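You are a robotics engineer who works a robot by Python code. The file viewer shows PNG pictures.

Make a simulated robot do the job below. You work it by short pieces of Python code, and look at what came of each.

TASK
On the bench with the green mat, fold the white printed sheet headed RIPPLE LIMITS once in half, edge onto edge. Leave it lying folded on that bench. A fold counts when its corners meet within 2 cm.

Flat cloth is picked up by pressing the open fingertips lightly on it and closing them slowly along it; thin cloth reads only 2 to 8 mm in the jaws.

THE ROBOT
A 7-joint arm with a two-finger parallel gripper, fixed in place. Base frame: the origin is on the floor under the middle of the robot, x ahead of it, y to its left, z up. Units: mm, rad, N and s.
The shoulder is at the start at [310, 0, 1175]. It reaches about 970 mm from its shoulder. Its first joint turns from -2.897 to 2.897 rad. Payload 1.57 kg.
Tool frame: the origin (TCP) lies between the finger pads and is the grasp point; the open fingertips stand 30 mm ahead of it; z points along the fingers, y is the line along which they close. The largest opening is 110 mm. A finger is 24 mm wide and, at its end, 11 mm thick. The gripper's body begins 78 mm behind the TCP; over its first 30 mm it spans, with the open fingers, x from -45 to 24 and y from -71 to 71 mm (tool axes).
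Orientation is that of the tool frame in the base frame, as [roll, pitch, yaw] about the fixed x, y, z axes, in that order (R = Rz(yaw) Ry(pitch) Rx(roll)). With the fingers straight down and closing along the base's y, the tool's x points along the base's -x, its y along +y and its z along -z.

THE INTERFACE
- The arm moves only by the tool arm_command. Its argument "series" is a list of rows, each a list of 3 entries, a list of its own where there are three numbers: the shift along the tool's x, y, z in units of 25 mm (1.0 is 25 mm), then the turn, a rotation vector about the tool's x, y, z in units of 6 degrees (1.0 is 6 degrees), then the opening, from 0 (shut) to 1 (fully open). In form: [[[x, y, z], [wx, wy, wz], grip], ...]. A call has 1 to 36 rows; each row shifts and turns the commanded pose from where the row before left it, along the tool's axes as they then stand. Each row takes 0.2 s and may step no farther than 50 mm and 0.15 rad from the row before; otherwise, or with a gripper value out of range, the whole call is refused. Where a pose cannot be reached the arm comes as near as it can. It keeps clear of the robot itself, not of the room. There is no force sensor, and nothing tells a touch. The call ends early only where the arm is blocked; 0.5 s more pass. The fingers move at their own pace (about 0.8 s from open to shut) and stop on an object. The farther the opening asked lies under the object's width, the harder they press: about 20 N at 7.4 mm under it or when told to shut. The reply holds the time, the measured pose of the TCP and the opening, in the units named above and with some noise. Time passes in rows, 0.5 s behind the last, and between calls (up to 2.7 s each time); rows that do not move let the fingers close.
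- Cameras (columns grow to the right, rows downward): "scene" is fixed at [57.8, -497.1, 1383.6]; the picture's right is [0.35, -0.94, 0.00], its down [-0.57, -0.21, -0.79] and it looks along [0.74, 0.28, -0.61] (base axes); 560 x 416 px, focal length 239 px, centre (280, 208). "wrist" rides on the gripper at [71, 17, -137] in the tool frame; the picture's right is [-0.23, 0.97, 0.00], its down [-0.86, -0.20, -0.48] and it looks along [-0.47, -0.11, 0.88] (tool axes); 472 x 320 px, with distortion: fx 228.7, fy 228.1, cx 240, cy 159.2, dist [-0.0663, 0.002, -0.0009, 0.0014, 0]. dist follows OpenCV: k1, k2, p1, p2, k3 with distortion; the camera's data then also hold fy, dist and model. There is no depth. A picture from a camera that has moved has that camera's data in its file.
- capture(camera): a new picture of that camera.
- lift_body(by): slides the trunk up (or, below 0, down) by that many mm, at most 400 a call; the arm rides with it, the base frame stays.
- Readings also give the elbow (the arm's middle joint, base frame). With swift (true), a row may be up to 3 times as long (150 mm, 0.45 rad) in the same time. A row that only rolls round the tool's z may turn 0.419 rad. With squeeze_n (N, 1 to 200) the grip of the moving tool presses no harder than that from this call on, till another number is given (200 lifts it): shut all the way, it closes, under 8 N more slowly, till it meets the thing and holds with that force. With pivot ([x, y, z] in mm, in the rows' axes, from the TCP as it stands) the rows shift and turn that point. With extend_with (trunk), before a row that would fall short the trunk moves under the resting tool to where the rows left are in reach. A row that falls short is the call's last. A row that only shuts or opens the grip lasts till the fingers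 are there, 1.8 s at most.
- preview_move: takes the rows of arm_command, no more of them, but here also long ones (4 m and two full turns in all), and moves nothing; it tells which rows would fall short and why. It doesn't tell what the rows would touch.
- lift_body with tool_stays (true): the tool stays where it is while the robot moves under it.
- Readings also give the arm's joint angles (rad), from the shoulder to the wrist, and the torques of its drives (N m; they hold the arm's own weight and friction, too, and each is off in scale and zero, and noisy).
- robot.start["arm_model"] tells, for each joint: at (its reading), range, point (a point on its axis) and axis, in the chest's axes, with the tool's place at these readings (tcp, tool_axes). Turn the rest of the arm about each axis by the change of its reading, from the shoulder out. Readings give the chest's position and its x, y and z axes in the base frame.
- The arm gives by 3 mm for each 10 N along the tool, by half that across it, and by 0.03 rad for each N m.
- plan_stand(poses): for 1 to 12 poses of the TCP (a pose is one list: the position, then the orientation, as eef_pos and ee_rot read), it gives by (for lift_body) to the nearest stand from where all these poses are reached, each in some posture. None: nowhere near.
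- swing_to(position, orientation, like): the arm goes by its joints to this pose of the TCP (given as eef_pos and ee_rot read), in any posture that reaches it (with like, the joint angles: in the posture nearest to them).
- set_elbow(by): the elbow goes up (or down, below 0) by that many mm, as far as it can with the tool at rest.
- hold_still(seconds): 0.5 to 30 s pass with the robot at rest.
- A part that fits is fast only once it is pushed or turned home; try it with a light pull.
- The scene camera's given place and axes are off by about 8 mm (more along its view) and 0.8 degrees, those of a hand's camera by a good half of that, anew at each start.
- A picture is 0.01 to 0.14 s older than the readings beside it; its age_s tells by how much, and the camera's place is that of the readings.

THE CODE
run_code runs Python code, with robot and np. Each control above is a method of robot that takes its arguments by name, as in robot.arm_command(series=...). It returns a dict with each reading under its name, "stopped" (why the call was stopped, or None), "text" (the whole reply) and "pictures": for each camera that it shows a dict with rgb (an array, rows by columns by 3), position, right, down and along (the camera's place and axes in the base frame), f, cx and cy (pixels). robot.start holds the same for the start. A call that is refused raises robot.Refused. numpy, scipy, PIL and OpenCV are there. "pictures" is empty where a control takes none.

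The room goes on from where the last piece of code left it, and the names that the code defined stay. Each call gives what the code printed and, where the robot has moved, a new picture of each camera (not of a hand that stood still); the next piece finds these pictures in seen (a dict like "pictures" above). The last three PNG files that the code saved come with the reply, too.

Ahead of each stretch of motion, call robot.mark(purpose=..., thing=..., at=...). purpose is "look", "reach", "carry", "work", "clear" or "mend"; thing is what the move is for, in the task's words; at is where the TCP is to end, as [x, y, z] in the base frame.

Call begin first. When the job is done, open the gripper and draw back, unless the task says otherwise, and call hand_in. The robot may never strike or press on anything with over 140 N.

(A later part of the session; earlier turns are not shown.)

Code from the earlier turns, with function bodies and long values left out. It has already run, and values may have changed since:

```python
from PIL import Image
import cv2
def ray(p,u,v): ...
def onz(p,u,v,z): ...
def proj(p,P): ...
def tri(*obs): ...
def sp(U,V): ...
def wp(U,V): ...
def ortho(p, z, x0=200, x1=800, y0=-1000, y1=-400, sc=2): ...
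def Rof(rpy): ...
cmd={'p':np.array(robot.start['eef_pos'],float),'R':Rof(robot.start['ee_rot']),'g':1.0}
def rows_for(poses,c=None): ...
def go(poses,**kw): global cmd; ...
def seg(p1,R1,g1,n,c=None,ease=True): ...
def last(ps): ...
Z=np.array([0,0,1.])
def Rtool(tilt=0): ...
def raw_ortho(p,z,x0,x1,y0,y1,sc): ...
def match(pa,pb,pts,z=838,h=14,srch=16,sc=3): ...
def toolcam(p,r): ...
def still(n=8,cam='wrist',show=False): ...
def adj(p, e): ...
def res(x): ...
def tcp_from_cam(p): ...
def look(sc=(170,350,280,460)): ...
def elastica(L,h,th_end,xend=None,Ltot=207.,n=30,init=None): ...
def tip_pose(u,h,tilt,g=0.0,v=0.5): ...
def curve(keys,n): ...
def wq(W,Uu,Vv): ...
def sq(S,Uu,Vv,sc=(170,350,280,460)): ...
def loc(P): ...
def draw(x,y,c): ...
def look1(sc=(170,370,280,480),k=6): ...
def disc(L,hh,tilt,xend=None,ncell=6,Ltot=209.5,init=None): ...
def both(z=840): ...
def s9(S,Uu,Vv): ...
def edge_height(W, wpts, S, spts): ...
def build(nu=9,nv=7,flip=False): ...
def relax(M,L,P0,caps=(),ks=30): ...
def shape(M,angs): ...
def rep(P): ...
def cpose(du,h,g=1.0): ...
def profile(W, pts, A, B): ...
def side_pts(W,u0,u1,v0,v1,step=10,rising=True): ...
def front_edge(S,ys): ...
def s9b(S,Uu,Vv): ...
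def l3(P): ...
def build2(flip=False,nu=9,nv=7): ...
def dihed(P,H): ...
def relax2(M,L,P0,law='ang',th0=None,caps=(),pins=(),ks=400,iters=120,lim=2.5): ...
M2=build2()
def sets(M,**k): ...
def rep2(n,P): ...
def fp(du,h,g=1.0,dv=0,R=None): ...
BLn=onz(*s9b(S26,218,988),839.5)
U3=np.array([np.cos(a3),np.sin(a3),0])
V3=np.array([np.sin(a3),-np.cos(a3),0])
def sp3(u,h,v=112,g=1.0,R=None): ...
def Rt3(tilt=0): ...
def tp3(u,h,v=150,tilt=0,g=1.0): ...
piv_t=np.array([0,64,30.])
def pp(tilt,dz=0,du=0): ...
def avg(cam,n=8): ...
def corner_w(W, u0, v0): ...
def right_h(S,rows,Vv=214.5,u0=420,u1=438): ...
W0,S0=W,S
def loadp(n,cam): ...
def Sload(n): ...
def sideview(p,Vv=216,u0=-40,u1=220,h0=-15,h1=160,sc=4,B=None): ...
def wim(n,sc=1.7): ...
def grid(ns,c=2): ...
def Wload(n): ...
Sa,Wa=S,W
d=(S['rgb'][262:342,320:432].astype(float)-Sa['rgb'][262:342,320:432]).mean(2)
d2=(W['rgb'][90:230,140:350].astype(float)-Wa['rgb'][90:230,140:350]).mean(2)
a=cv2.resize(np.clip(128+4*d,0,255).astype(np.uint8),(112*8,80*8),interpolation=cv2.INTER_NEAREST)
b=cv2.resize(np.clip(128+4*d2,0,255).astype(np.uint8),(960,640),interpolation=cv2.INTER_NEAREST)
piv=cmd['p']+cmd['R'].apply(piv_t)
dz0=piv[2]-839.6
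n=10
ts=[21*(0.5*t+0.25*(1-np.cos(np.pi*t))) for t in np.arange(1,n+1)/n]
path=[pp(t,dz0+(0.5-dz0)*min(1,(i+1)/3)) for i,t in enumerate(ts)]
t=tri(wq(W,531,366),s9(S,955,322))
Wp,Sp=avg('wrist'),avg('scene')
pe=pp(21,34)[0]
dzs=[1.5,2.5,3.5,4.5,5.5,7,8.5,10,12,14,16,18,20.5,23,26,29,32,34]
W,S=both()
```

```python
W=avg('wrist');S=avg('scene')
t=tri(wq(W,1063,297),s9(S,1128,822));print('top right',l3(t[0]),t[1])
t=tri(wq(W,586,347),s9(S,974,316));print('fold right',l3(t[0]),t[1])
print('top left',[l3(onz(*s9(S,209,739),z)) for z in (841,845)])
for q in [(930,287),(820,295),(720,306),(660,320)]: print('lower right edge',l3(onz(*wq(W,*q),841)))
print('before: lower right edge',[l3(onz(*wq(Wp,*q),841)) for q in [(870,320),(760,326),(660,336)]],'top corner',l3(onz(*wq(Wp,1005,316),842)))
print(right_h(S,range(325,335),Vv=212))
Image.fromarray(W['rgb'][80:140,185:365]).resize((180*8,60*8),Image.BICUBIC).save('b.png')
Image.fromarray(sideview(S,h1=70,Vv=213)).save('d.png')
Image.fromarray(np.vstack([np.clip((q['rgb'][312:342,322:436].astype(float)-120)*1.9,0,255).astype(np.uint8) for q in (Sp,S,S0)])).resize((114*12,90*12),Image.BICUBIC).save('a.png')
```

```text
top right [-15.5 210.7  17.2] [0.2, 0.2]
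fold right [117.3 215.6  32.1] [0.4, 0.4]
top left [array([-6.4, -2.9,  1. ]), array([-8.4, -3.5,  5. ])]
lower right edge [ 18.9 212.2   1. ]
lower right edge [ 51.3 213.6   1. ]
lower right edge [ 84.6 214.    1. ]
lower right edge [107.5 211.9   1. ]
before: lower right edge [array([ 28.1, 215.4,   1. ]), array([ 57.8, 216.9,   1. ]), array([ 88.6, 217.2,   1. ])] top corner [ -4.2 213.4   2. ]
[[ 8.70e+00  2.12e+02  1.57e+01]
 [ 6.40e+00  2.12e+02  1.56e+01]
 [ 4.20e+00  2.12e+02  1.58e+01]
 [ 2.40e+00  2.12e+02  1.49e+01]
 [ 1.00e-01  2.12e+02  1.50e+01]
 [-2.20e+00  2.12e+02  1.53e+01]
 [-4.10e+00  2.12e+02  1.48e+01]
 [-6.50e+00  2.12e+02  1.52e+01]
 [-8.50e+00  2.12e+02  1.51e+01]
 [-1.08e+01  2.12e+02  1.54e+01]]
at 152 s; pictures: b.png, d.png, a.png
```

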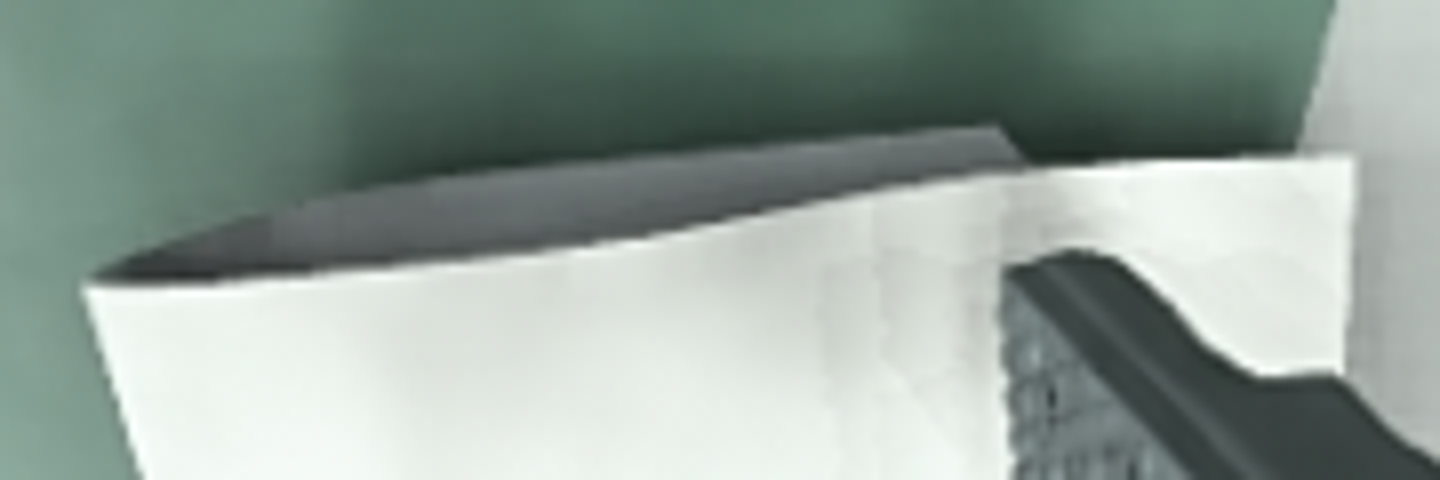

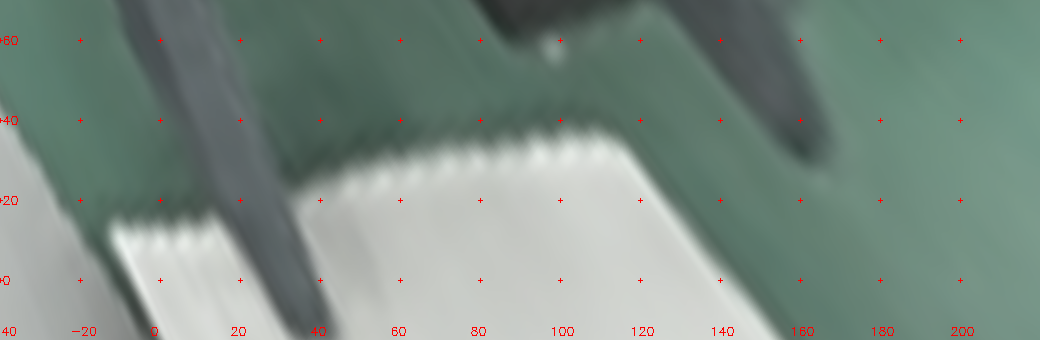

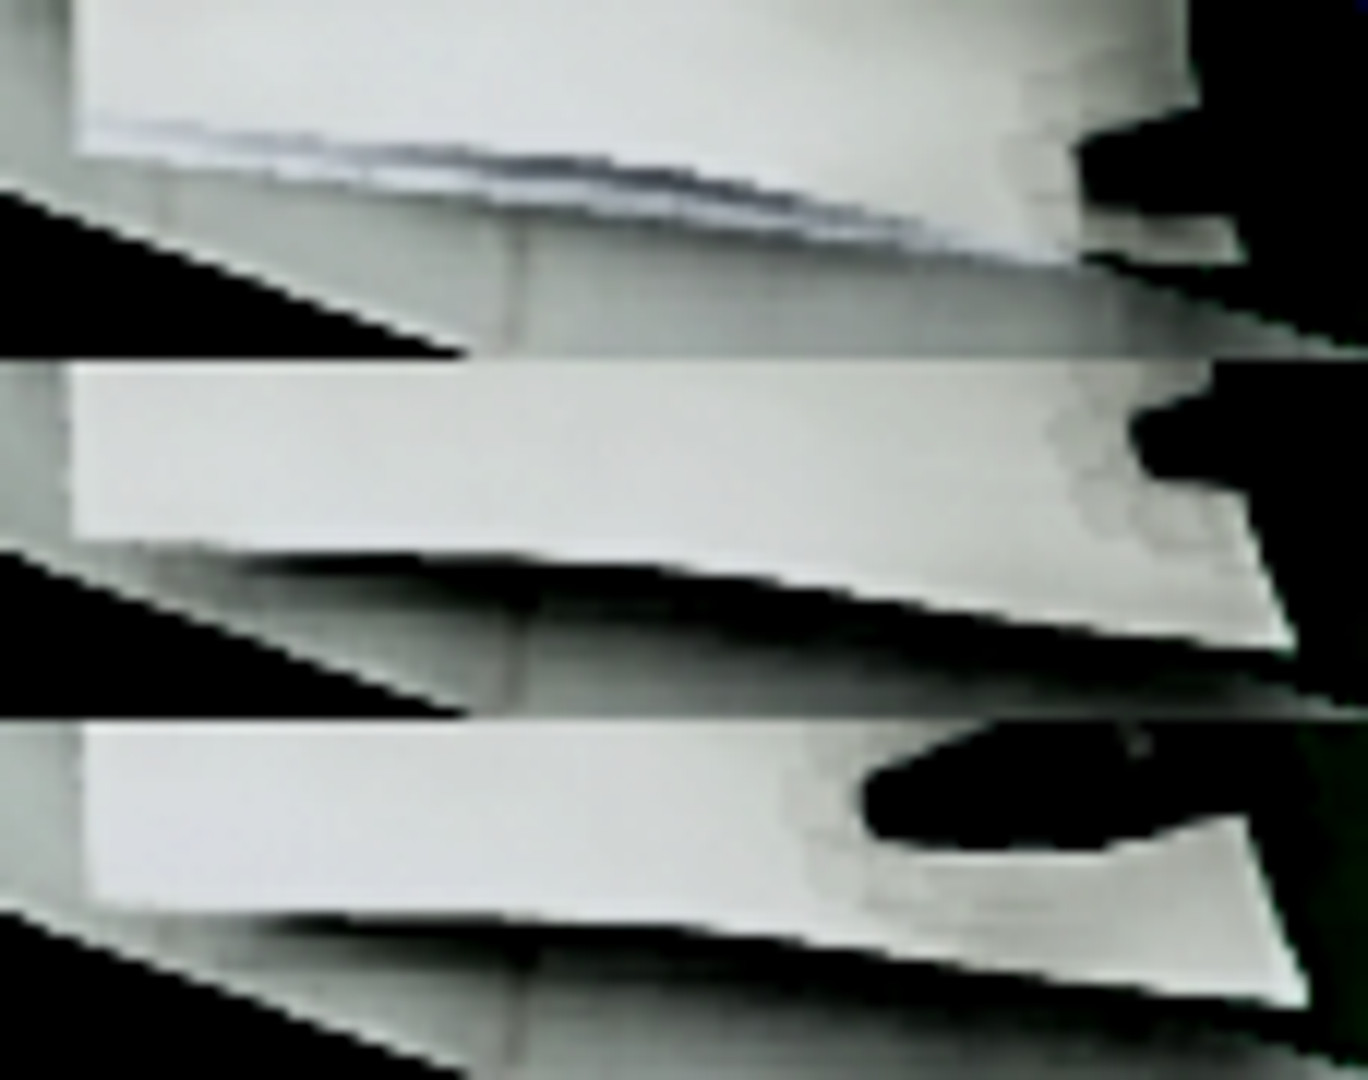

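```python
print({k:(np.shape(v) if hasattr(v,'shape') else v) for k,v in M2.items()})
print(M2['row'],M2['col'])
import time
def shape2(angs):
    a=M2['a'];nu,nv=M2['nu'],M2['nv'];t=np.radians(angs);x=np.r_[0,np.cumsum(np.cos(t))*a];z=np.r_[0,np.cumsum(np.sin(t))*a]
    return np.array([[[x[i],j*215.9/6,max(z[i],2.5 if i>4 else 0)] for j in range(nv)] for i in range(nu)])
P0=shape2([0,0,5,55,180,195,205,190])
th,_=dihed(P0.reshape(-1,3),M2['H']);print([np.degrees(th[M2['row']==i]).round(0) for i in range(1,8)])
def rep(P):
    o=P[0,-1];s=' '.join(f'({q[0]-o[0]:.0f},{q[2]:.0f})' for q in P[2:,-1])
    return f"L {(P[-1,0]-P[0,0]).round(1)} {np.linalg.norm(P[-1,0]-P[0,0]):.1f} R {(P[-1,-1]-P[0,-1]).round(1)} {np.linalg.norm(P[-1,-1]-P[0,-1]):.1f} max {P[...,2].max():.0f} | {s}"
for L_,r4 in ((55,70),(65,85),(75,100)):
    t0=time.time();P=relax2(M2,L_,P0,th0=sets(M2,r4=r4,r7=[0,-15,-30,-30,-25,-25]),iters=40);print(L_,r4,rep(P),round(time.time()-t0,1))
```

```text
{'X': (63, 3), 'H': (130, 4), 'ed': (158, 2), 'l0': (158,), 'w': (130,), 'row': (130,), 'col': (130,), 'a': 34.925, 'b': 35.983333333333334, 'nu': 9, 'nv': 7}
[ 1 -1 -1  1 -1 -1  1 -1 -1  1 -1 -1  1 -1 -1  1 -1  2 -1 -1  2 -1 -1  2
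 -1 -1  2 -1 -1  2 -1 -1  2 -1  3 -1 -1  3 -1 -1  3 -1 -1  3 -1 -1  3 -1
 -1  3 -1  4 -1 -1  4 -1 -1  4 -1 -1  4 -1 -1  4 -1 -1  4 -1  5 -1 -1  5
 -1 -1  5 -1 -1  5 -1 -1  5 -1 -1  5 -1  6 -1 -1  6 -1 -1  6 -1 -1  6 -1
 -1  6 -1 -1  6 -1  7 -1 -1  7 -1 -1  7 -1 -1  7 -1 -1  7 -1 -1  7 -1 -1
 -1 -1 -1 -1 -1 -1 -1 -1 -1 -1] [0 0 1 1 1 2 2 2 3 3 3 4 4 4 5 5 5 0 0 1 1 1 2 2 2 3 3 3 4 4 4 5 5 5 0 0 1
 1 1 2 2 2 3 3 3 4 4 4 5 5 5 0 0 1 1 1 2 2 2 3 3 3 4 4 4 5 5 5 0 0 1 1 1 2
 2 2 3 3 3 4 4 4 5 5 5 0 0 1 1 1 2 2 2 3 3 3 4 4 4 5 5 5 0 0 1 1 1 2 2 2 3
 3 3 4 4 4 5 5 5 0 1 1 2 2 3 3 4 4 5 5]
[array([0., 0., 0., 0., 0., 0.]), array([5., 5., 5., 5., 5., 5.]), array([50., 50., 50., 50., 50., 50.]), array([125., 125., 125., 125., 125., 125.]), array([15., 15., 15., 15., 15., 15.]), array([10., 10., 10., 10., 10., 10.]), array([-16., -16., -16., -16., -16., -16.])]
55 70 L [-6.2 12.   2.5] 13.8 R [11.8 11.9  2.5] 16.9 max 25 | (70,0) (105,0) (140,0) (113,22) (78,18) (47,3) (12,2) 1.7
65 85 L [-5.3  9.9  2.5] 11.5 R [9.2 9.7 2.5] 13.6 max 25 | (70,0) (105,0) (140,2) (111,21) (76,18) (44,4) (9,3) 1.8
75 100 L [-3.9  7.4  2.5] 8.8 R [6.3 7.3 6.5] 11.6 max 24 | (70,0) (105,0) (140,3) (109,20) (74,18) (41,6) (6,6) 1.5
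at 152 s; pictures: none, as the robot has not moved
```

```python
for L_,r4 in ((70,50),(80,50),(80,70),(90,70),(90,85),(100,85),(100,100),(115,110)):
    P=relax2(M2,L_,P0,th0=sets(M2,r4=r4,r7=[0,-15,-30,-30,-25,-25]),iters=50);print(L_,r4,rep(P))
```

```text
70 50 L [-14.8  25.2   2.5] 29.3 R [17.  25.  19.2] 35.8 max 44 | (70,0) (104,0) (139,6) (118,35) (84,37) (51,24) (17,19)
80 50 L [ 42.9  23.8 107.6] 118.2 R [ 98.1  23.2 124. ] 159.8 max 124 | (69,0) (104,0) (139,0) (148,34) (138,67) (116,94) (98,124)
80 70 L [ 6.6 16.5 65.8] 68.2 R [40.7 15.  88.2] 98.2 max 88 | (70,0) (105,0) (139,1) (129,34) (103,57) (70,69) (41,88)
90 70 L [ 46.4  14.3 111.7] 121.8 R [ 85.5  13.6 124.8] 151.9 max 125 | (70,0) (104,0) (139,0) (138,35) (124,67) (101,93) (86,125)
90 85 L [ 41.9   9.  107.5] 115.7 R [ 68.    8.5 116.8] 135.4 max 117 | (70,0) (105,0) (140,0) (130,34) (110,62) (84,86) (68,117)
100 85 L [ 56.6   8.7 119. ] 132.1 R [ 81.8   8.4 125.3] 149.9 max 125 | (70,0) (105,0) (140,0) (132,35) (116,66) (94,93) (82,125)
100 100 L [ 54.9   4.8 115.2] 127.7 R [ 70.3   4.5 119.4] 138.6 max 119 | (70,0) (105,0) (140,0) (126,32) (106,61) (82,87) (70,119)
115 110 L [ 57.9   2.9 115.4] 129.1 R [ 68.    2.7 118.1] 136.3 max 118 | (70,0) (105,0) (140,0) (123,31) (102,59) (79,85) (68,118)
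at 152 s; pictures: none, as the robot has not moved
```

```python
Wk=avg('wrist',12);g=Wk['rgb'].astype(float)
gr=g[...,1]-0.5*(g[...,0]+g[...,2]);lum=g[...,0]
A=BLn+U3*-15.5+V3*210.7;B=BLn+U3*117.3+V3*215.6;d=B-A;d[2]=0;d/=np.linalg.norm(d);n=np.cross(d,Z)
def hit(u,v):
    o,r_=ray(Wk,u,v);return l3(o+r_*((A-o)@n)/(r_@n))
top=[];low=[]
for u in range(197,353,3):
    if 305<u<318: continue
    v0,v1=(90,122) if u<305 else (92,108)
    col=lum[v0:v1,u];dd=np.diff(col);k=np.argmax(dd);lo=max(k-2,0);w=np.clip(dd[lo:k+3],0,None);vt=v0+(np.arange(lo,lo+len(w))@w)/w.sum()+.5
    top.append(hit(u,vt))
    if 206<u<308:
        c=(g[88:int(vt)-1,u,2]+g[88:int(vt)-1,u,0]-g[88:int(vt)-1,u,1]);dd=np.diff(c);k=np.argmax(dd);lo=max(k-2,0);w=np.clip(dd[lo:k+3],0,None)
        low.append(hit(u,88+(np.arange(lo,lo+len(w))@w)/w.sum()+.5))
top=np.array(top);low=np.array(low)
im=np.full((400,1300,3),255,np.uint8)
for u in range(-20,141,10): cv2.line(im,((u+20)*8,0),((u+20)*8,400),(220,220,220),1);cv2.putText(im,str(u),((u+20)*8,395),0,.4,(0,0,0))
for h in range(0,41,10): cv2.line(im,(0,360-h*8),(1300,360-h*8),(220,220,220),1)
for q in top: cv2.circle(im,(int((q[0]+20)*8),int(360-q[2]*8)),3,(255,0,0),-1)
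for q in low: cv2.circle(im,(int((q[0]+20)*8),int(360-q[2]*8)),3,(0,0,255),-1)
Image.fromarray(im).save('a.png');print(l3(Wk['position']))
```

```text
[ -5.7 270.8 202.8]
at 152 s; pictures: a.png
```

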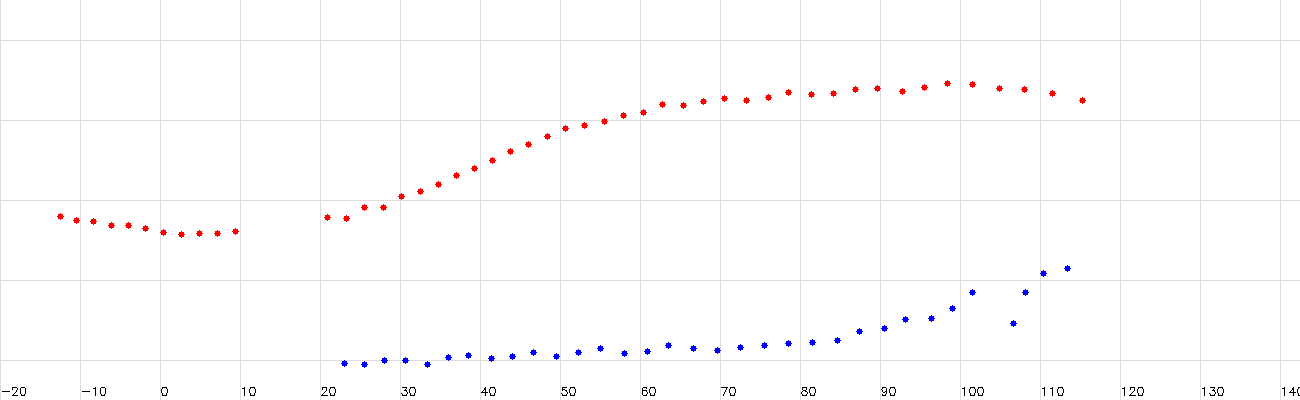

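```python
vq=180
def qp(ur,h,op,tilt=0):
    # rear fingertip centre at U=ur, tips at height h above z=840, opening op
    return tp3(ur-(op/2+5)+0.9,h-1.1,vq,tilt,op/110)
a=qp(104,44,100)
path=seg(a[0],a[1],a[2],6)
arc=[(104.5,38),(106,32.5),(109,27),(112.5,22),(115.5,17),(118,12.5),(119.7,8.5),(120.7,5),(121,2.2),(121,0.5),(121,-0.6)]
path+=[qp(u,h,100) for u,h in arc]
for p,R,g in path: print(l3(p+R.apply([0,g*55+5,30])),l3(p+R.apply([0,-g*55-5,30])),round(g*110,1))
robot.mark(purpose="mend",thing="raised right corner of the RIPPLE LIMITS sheet",at=[float(x) for x in path[-1][0]])
r=go(path)
W,S=both()
R=Rof(r['ee_rot']);p=np.array(r['eef_pos']);o=r['opening'];print(l3(p+R.apply([0,o/2+5,30])),l3(p+R.apply([0,-o/2-5,30])))
```

```text
[  8.9 196.3  36. ] [121.6 196.3  73.8] 108.8
[  5.5 193.1  37.4] [118.6 193.1  67.5] 107.1
[  1.7 189.4  39.3] [114.8 189.4  60.3] 105.0
[ -1.7 185.6  41.2] [110.5 185.6  53.3] 102.9
[ -4.4 182.5  42.9] [106.7 182.5  47.6] 101.2
[ -6.  180.4  44. ] [104.  180.4  44. ] 100.0
[ -5.5 180.4  38. ] [104.5 180.4  38. ] 100.0
[ -4.  180.4  32.5] [106.  180.4  32.5] 100.0
[ -1.  180.4  27. ] [109.  180.4  27. ] 100.0
[  2.5 180.4  22. ] [112.5 180.4  22. ] 100.0
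[  5.5 180.4  17. ] [115.5 180.4  17. ] 100.0
[  8.  180.4  12.5] [118.  180.4  12.5] 100.0
[  9.7 180.4   8.5] [119.7 180.4   8.5] 100.0
[ 10.7 180.4   5. ] [120.7 180.4   5. ] 100.0
[ 11.  180.4   2.2] [121.  180.4   2.2] 100.0
[ 11.  180.4   0.5] [121.  180.4   0.5] 100.0
[ 11.  180.4  -0.6] [121.  180.4  -0.6] 100.0
clock: 155.7
eef_pos: [463.5, -657.1, 871.3]
ee_rot: [-3.142, -0.005, -1.303]
opening: 99.8
joint angles: [0.902, 1.567, 1.738, 0.949, 1.478, 1.428, -0.543]
joint torques: [2.05, 22.33, -6.74, -2.2, 0.03, 0.17, -0.02]
elbow: [515.3, -321.8, 1161.5]
joints allow a turn about the tool's z of: [3.491, -2.443]
trunk travel left (down, up): [-342.0, 268.0]
chest position: [309.7, -0.4, 1166.4]
chest axes: [[1.0, 0.0, -0.0004], [0.0, 1.0, 0.0009], [0.0004, -0.0009, 1.0]]
stopped None cmd [ 463.1 -657.8  869.4] err [0.4 0.7 1.9] rot err [-0.0049 -0.0009 -0.0014]
[ 11.6 179.8   1.3] [121.4 180.    1.3]
at 156 s; pictures: scene, wrist, w1.png, s1.png, os.png
```

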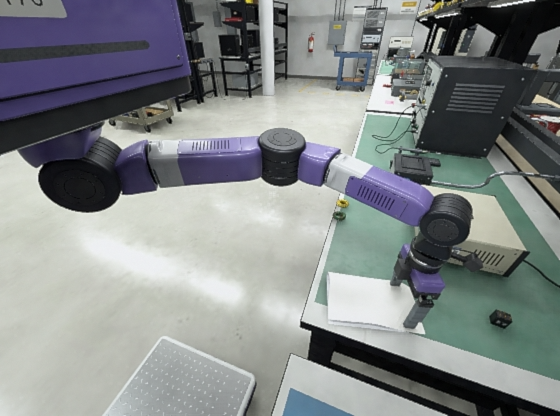

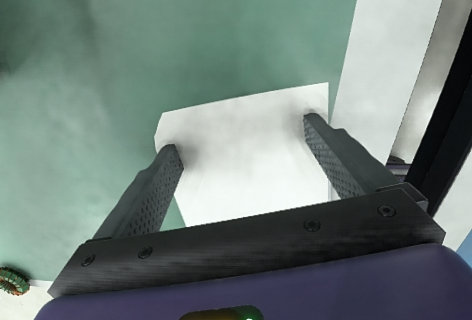

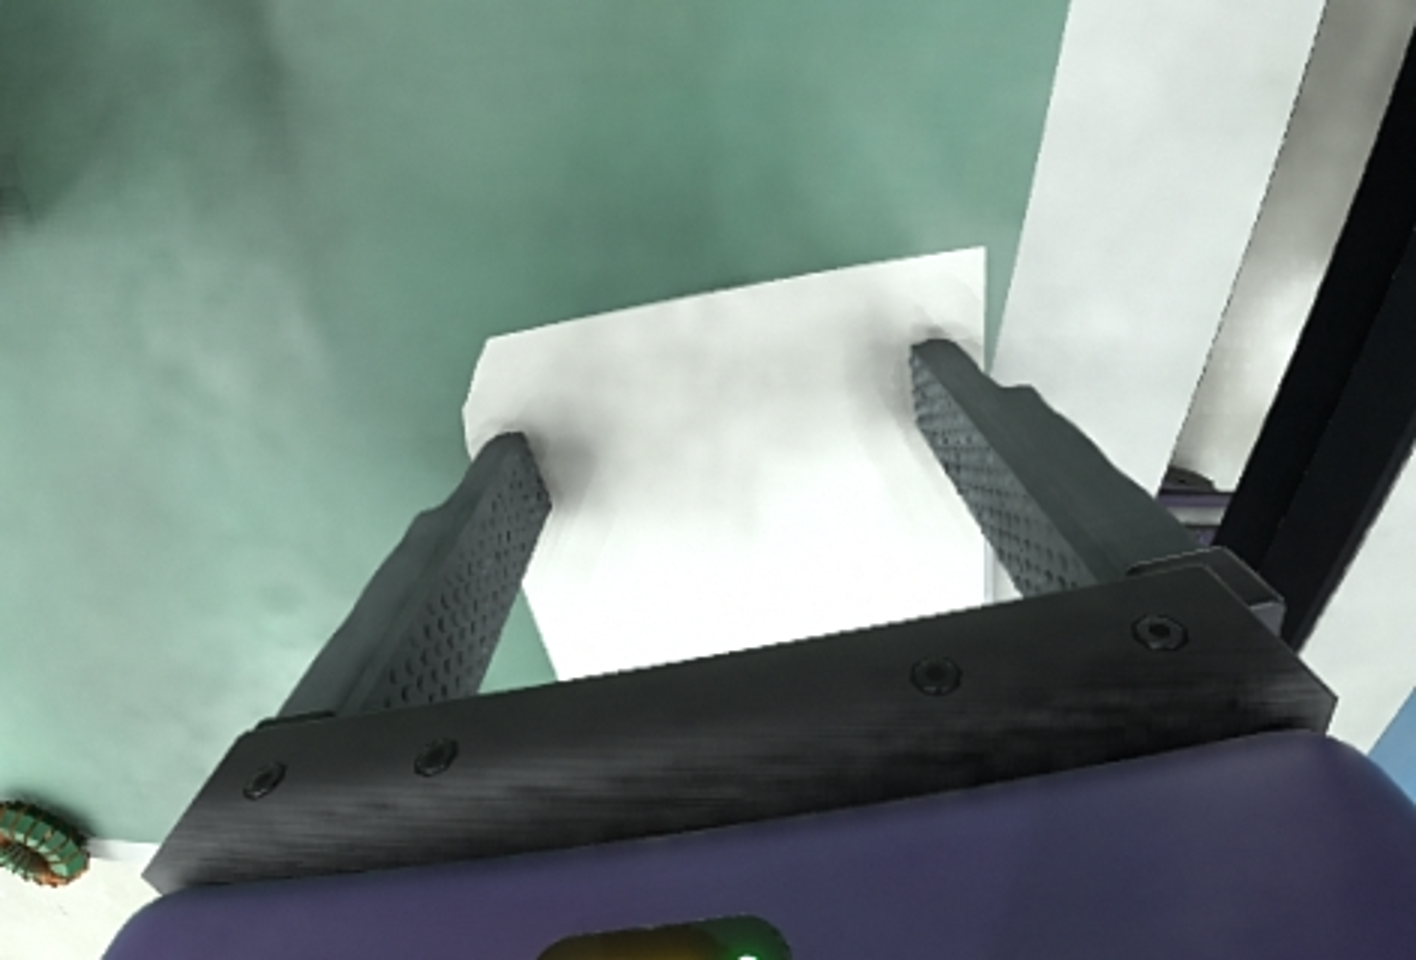

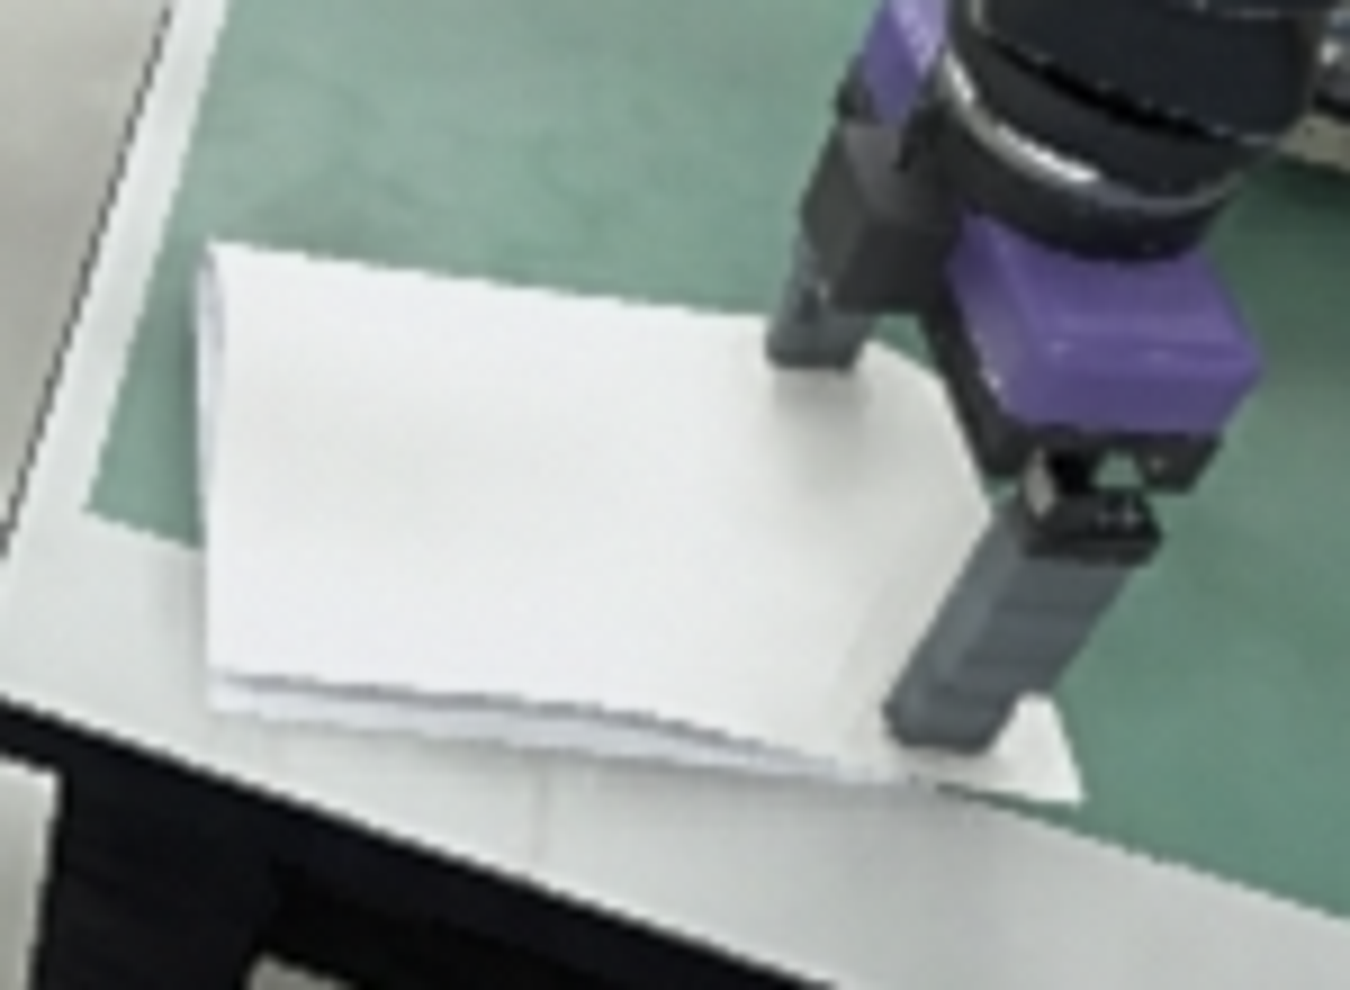

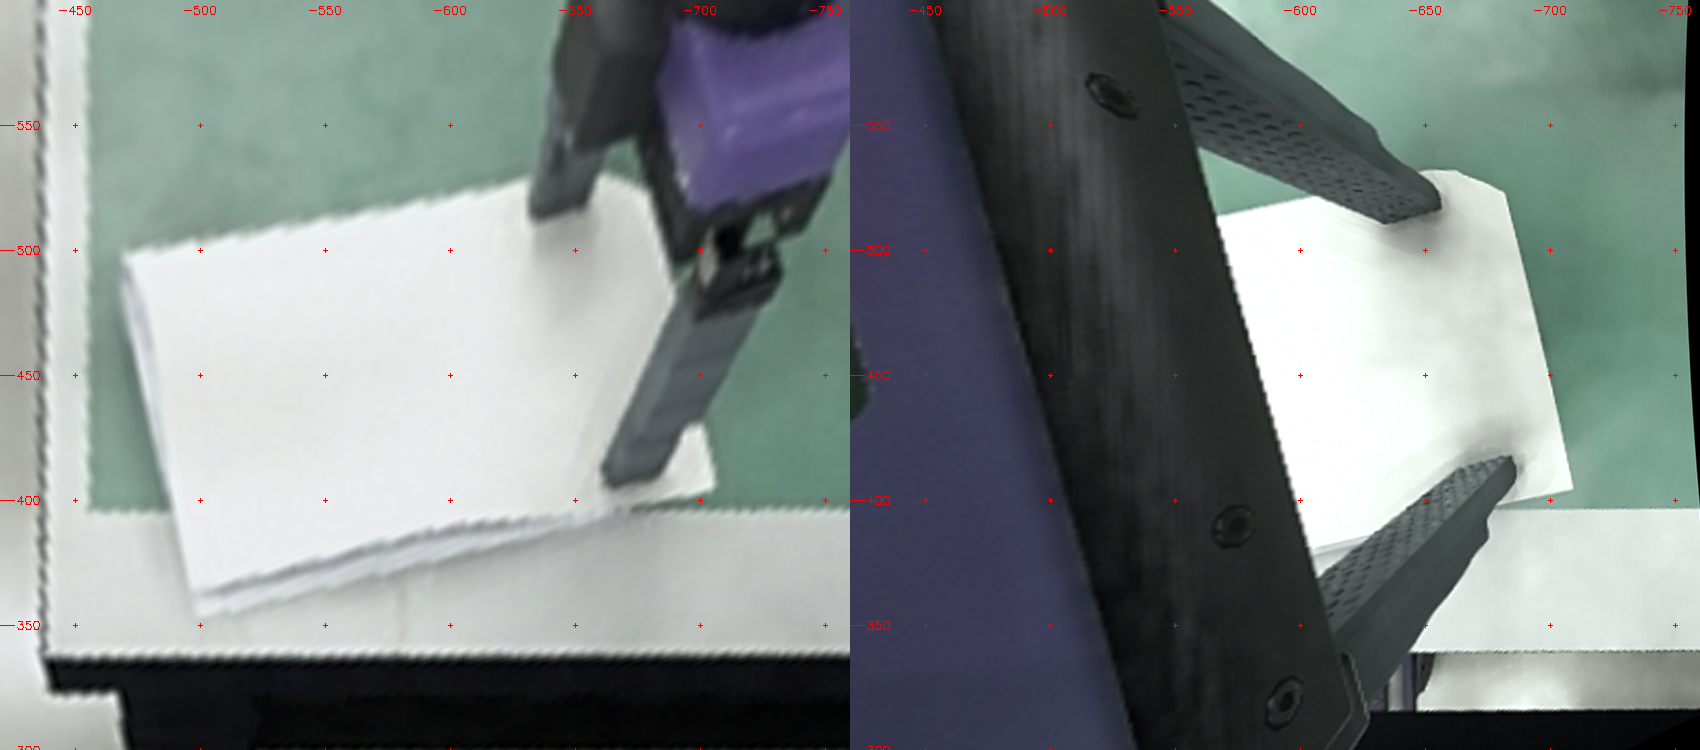

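```python
ops=[100-3.4*i for i in range(1,6)]
path=[qp(121,-0.3,o) for o in ops]
robot.mark(purpose="mend",thing="raised right corner of the RIPPLE LIMITS sheet",at=[float(x) for x in path[-1][0]])
r=go(path)
W,S=both()
R=Rof(r['ee_rot']);p=np.array(r['eef_pos']);o=r['opening'];print(l3(p+R.apply([0,o/2+5,30])),l3(p+R.apply([0,-o/2-5,30])))
```

```text
clock: 157.1
eef_pos: [470.5, -655.2, 870.7]
ee_rot: [3.14, -0.003, -1.305]
opening: 82.7
joint angles: [0.892, 1.566, 1.738, 0.944, 1.477, 1.429, -0.525]
joint torques: [1.5, 23.28, -6.14, -1.54, 0.03, 0.27, -0.08]
elbow: [522.7, -321.8, 1156.4]
joints allow a turn about the tool's z of: [3.491, -2.443]
trunk travel left (down, up): [-342.0, 268.0]
chest position: [309.7, -0.4, 1166.4]
chest axes: [[1.0, 0.0, -0.0004], [0.0, 1.0, 0.0009], [0.0004, -0.0009, 1.0]]
stopped None cmd [ 471.3 -655.6  869.7] err [-0.8  0.4  1. ] rot err [-0.0033  0.0007 -0.0034]
[ 27.4 179.7   0.8] [120.1 180.    0.6]
at 157 s; pictures: scene, wrist, w1.png, s1.png, os.png
```

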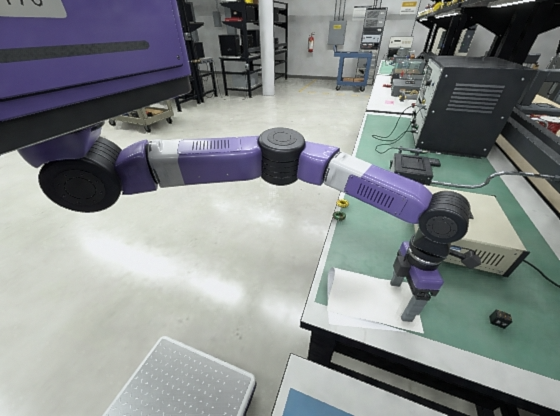

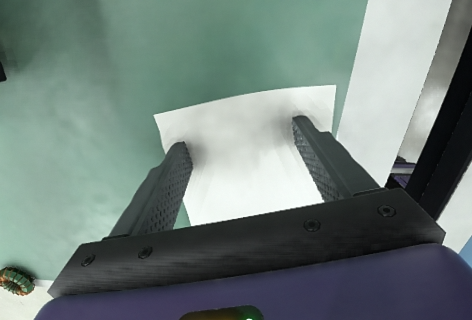

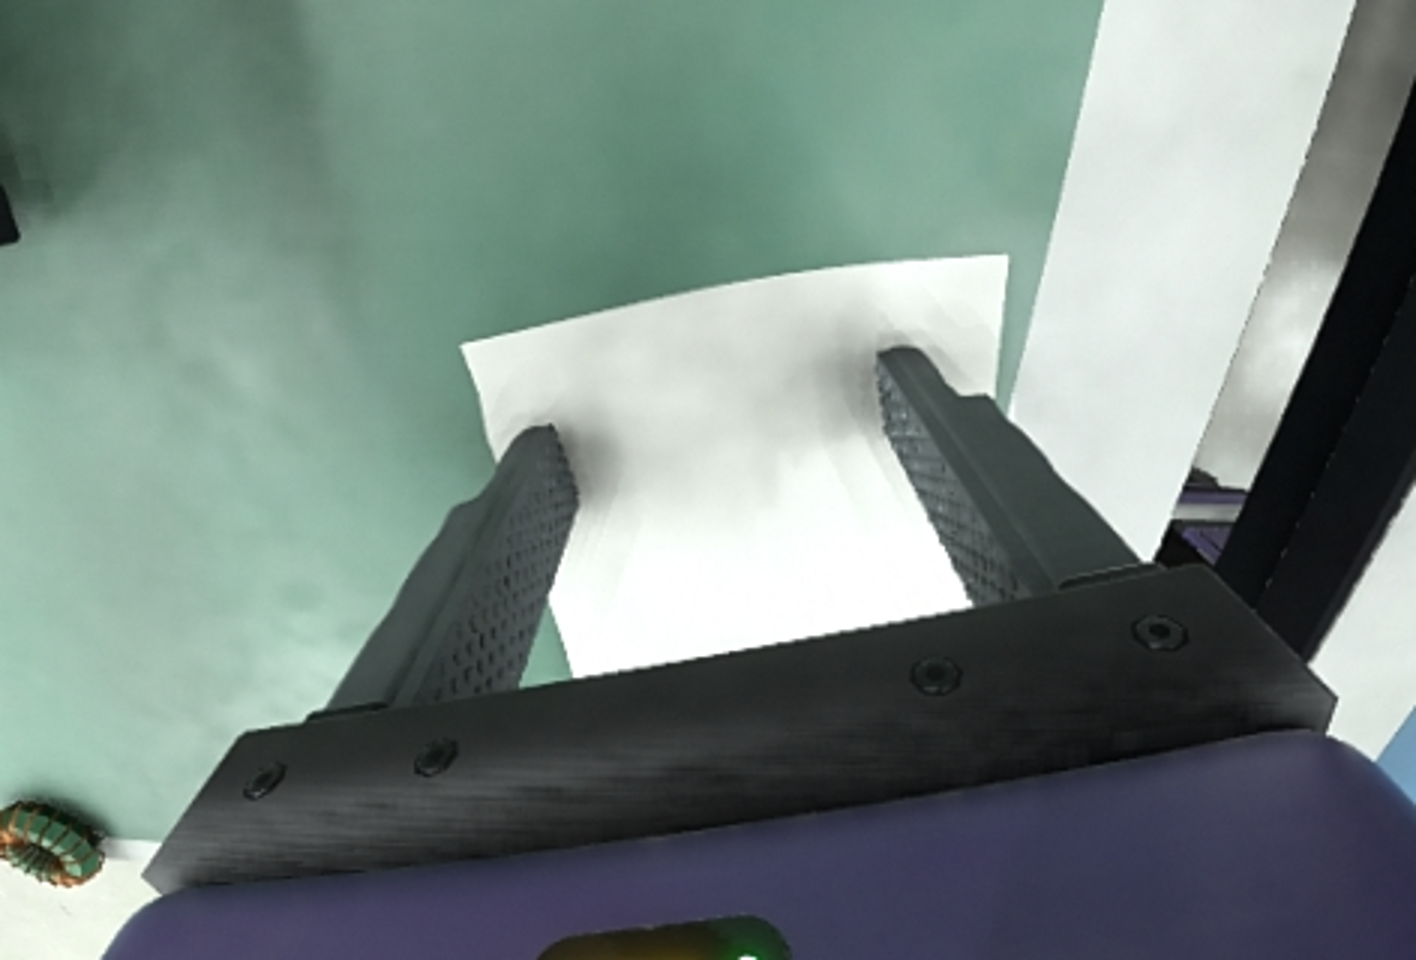

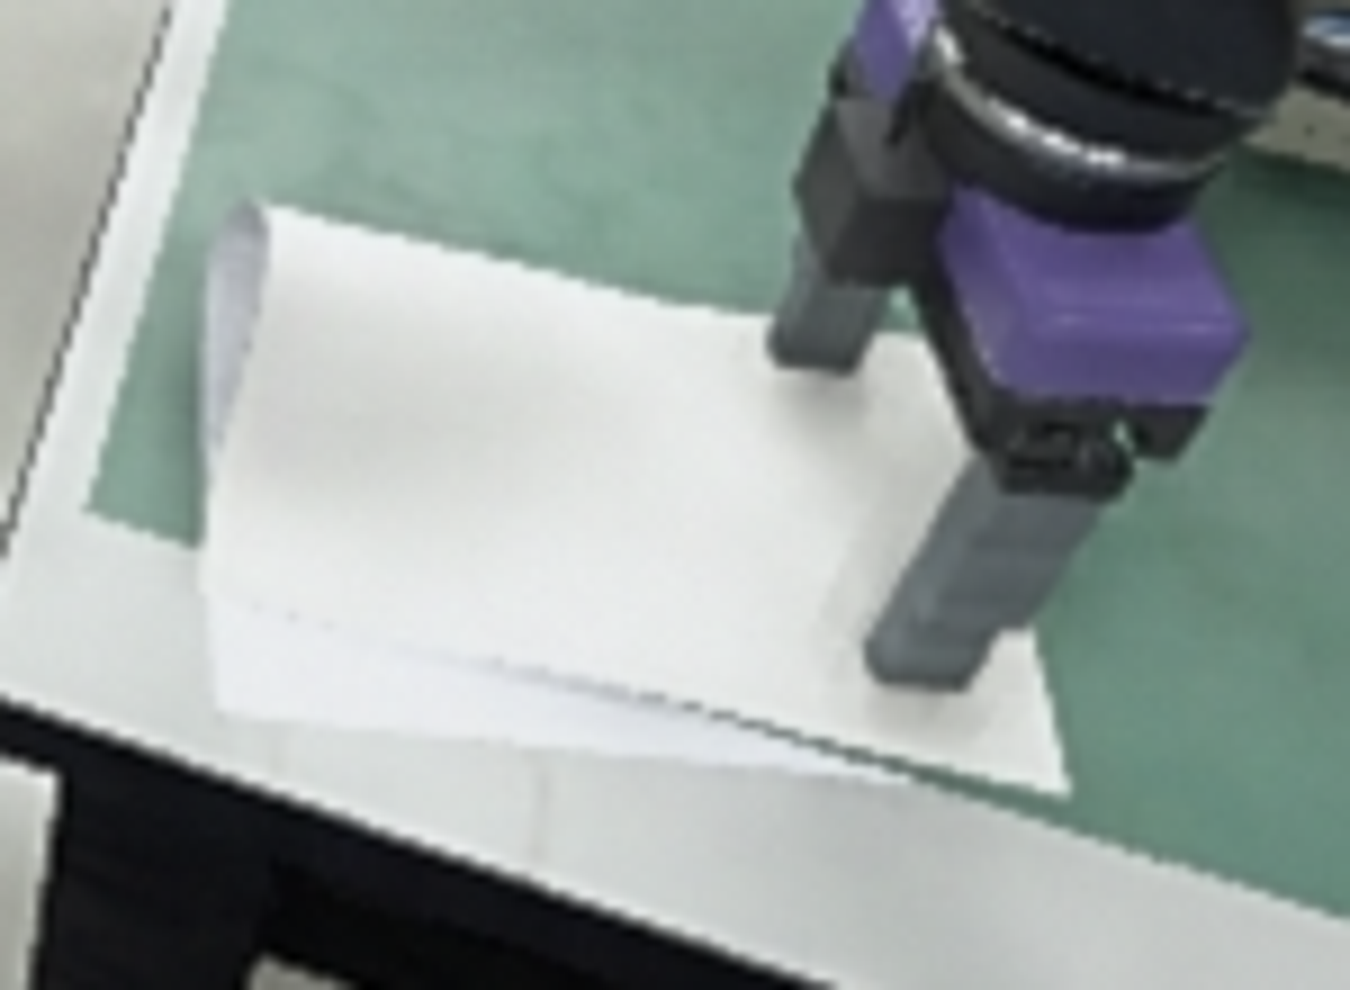

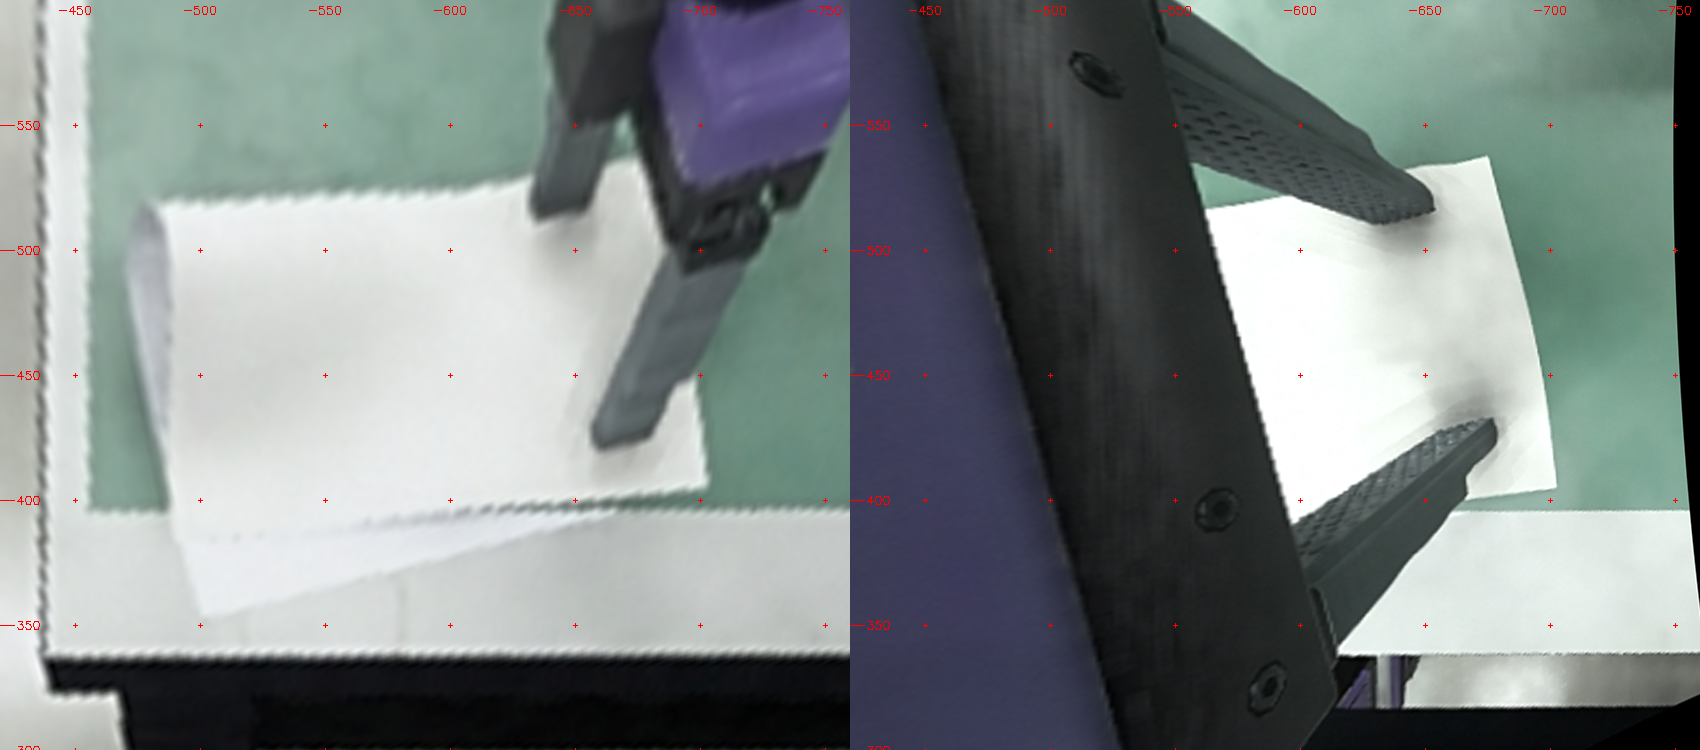

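```python
W=avg('wrist');S=avg('scene')
Image.fromarray(S['rgb'][300:416,250:560]).resize((310*5,116*5),Image.BICUBIC).save('a.png')
w79=Wload('079');w87=Wload('087')
Image.fromarray(np.hstack([cv2.resize(q['rgb'][:,272:],None,fx=3,fy=3,interpolation=cv2.INTER_CUBIC) for q in (w79,w87,W)])).save('b.png')
def edge_pts(p,rows,u0,u1,sign=-1):
    g=p['rgb'].astype(float).mean(2);out=[]
    for v in rows:
        d=sign*np.diff(g[v,u0:u1]);k=np.argmax(d);lo=max(k-1,0);w=np.clip(d[lo:k+2],0,None);out.append((u0+(np.arange(lo,lo+len(w))@w)/w.sum()+.5,v))
    return out
for q in edge_pts(W,range(10,150,20),385,470): print(np.round(q,1),onz(W,*q,840).round(1))
g=S['rgb'].astype(float).mean(2)
for u in range(310,540,30):
    v0=int(321+(u-303)*0.335)-5;d=-np.diff(g[v0:v0+12,u]);k=np.argmax(d);lo=max(k-1,0);w=np.clip(d[lo:k+2],0,None);v=v0+(np.arange(lo,lo+len(w))@w)/w.sum()+.5
    print('scene',u,round(v,1),onz(S,u,v,840).round(1))
```

```text
[448.3  10. ] [ 339.1 -755.9  840. ]
[441.6  30. ] [ 339.3 -743.6  840. ]
[435.1  50. ] [ 339.1 -730.7  840. ]
[428.2  70. ] [ 339.  -717.2  840. ]
[447.2  90. ] [ 317.4 -704.5  840. ]
[438.9 110. ] [ 317.3 -688.8  840. ]
[430.4 130. ] [ 317.3 -672.   840. ]
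scene 310 323.9 [ 337.3 -460.8  840. ]
scene 340 334.5 [ 337.5 -529.4  840. ]
scene 370 344.9 [ 337.8 -593.3  840. ]
scene 400 355.5 [ 338.  -653.1  840. ]
scene 430 365.9 [ 338.4 -709.2  840. ]
scene 460 376.5 [ 338.6 -761.9  840. ]
scene 490 387.0 [ 338.8 -811.5  840. ]
scene 520 397.4 [ 339.1 -858.2  840. ]
at 157 s; pictures: a.png, b.png
```

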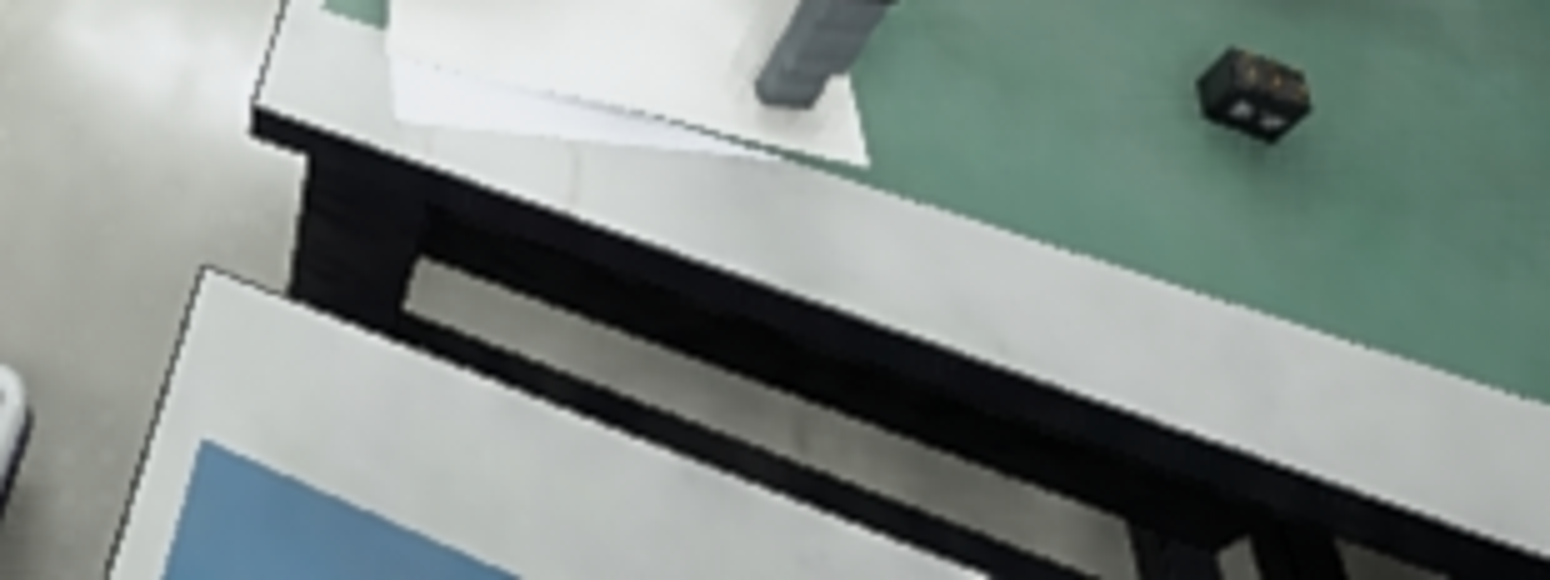

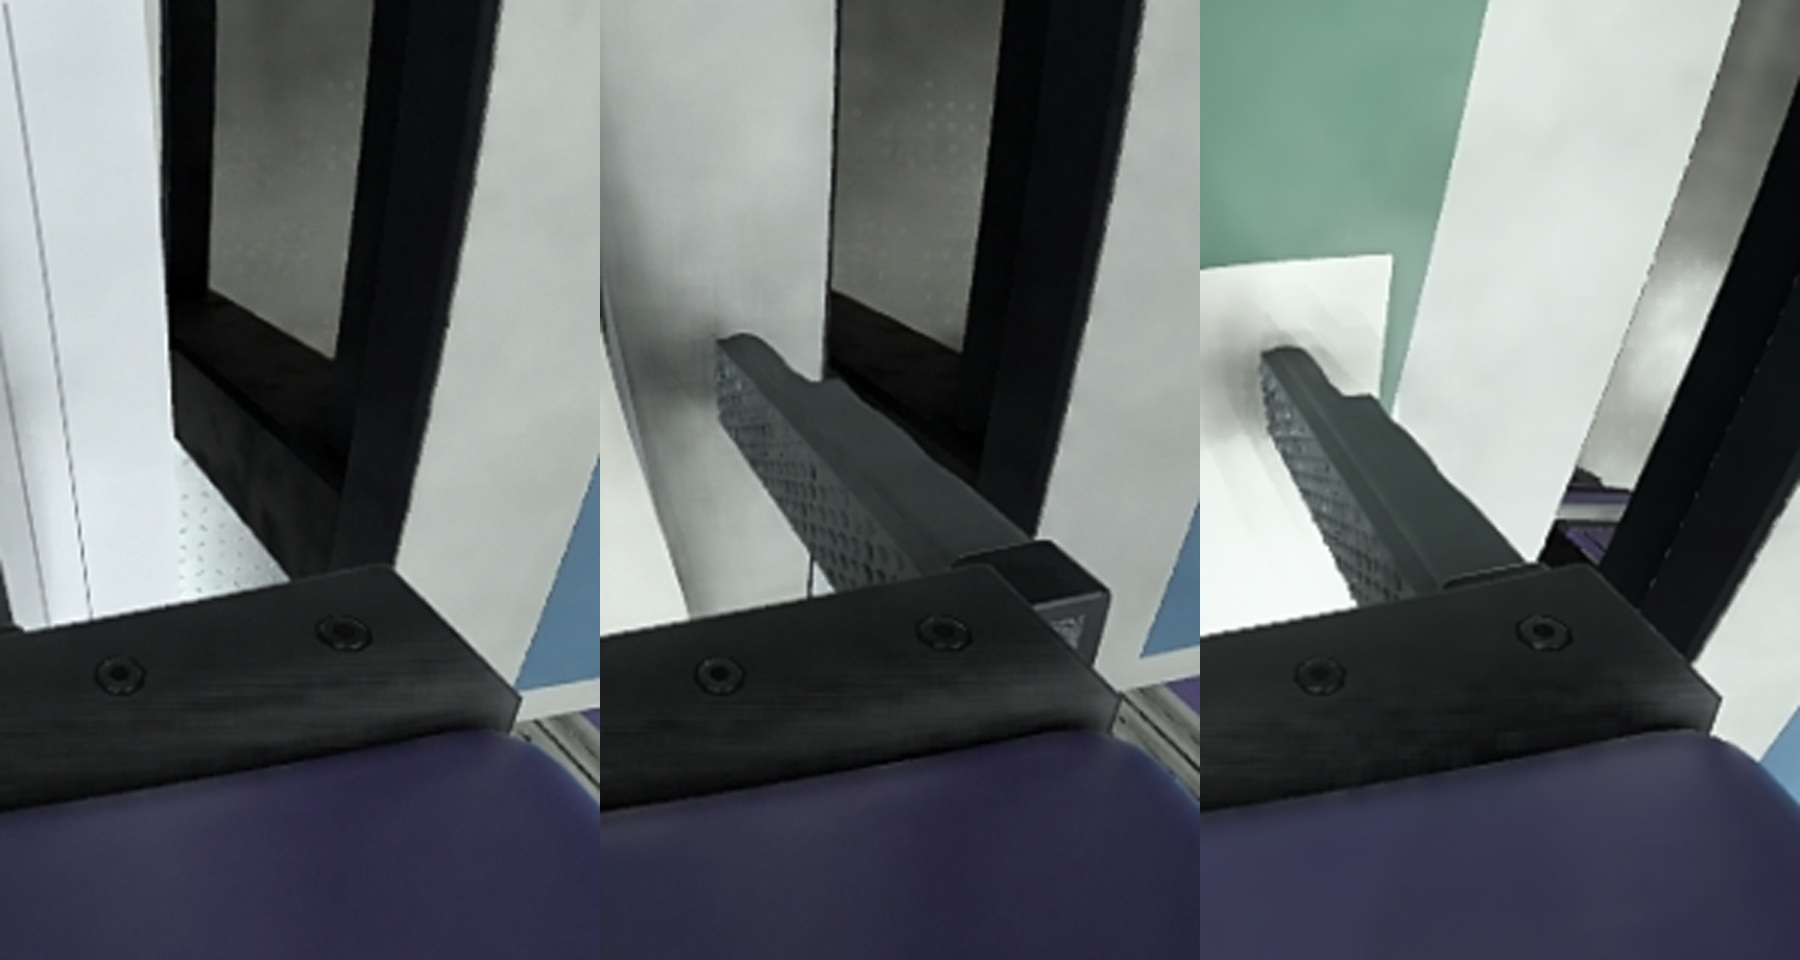

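```python
for z in (820,840,860):
    print(z,'scene',onz(S,291,353.2,z).round(0),onz(S,250+990/5,300+578/5,z).round(0),'wrist',onz(w79,272+500/3,2,z).round(0),onz(w79,272+400/3,550/3,z).round(0))
print('top right corner',onz(*wq(W,1008,255),842).round(1),l3(onz(*wq(W,1008,255),842)),'fold right',l3(onz(*wq(W,461,346),842)))
Sq=S
for q in [(222,711),(400,731),(600,752),(800,772),(900,783)]: P=onz(*s9(S,*q),841);print('lower edge',P.round(1),l3(P))
print('top left',l3(onz(*s9(S,203,590),843)))
Image.fromarray(np.clip((S['rgb'][305:342,322:432].astype(float)-150)*2.4,0,255).astype(np.uint8)).resize((110*14,37*14),Image.BICUBIC).save('a.png')
```

```text
820 scene [ 271. -437.  820.] [ 271. -738.  820.] wrist [ 249. -672.  820.] [ 247. -512.  820.]
840 scene [ 263. -439.  840.] [ 264. -730.  840.] wrist [ 265. -671.  840.] [ 263. -529.  840.]
860 scene [ 256. -441.  860.] [ 256. -721.  860.] wrist [ 280. -671.  860.] [ 279. -546.  860.]
top right corner [ 406.  -702.7  842. ] [ -1.1 208.4   2. ] fold right [132.3 216.7   2. ]
lower edge [ 352.9 -502.1  841. ] [1.1 0.9 1. ]
lower edge [ 363.5 -545.4  841. ] [-0.2 45.5  1. ]
lower edge [ 375.6 -593.2  841. ] [-1.2 94.8  1. ]
lower edge [ 387.8 -640.2  841. ] [ -2.  143.4   1. ]
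lower edge [ 393.6 -663.5  841. ] [ -2.6 167.3   1. ]
top left [32.6 -2.   3. ]
at 157 s; pictures: a.png
```

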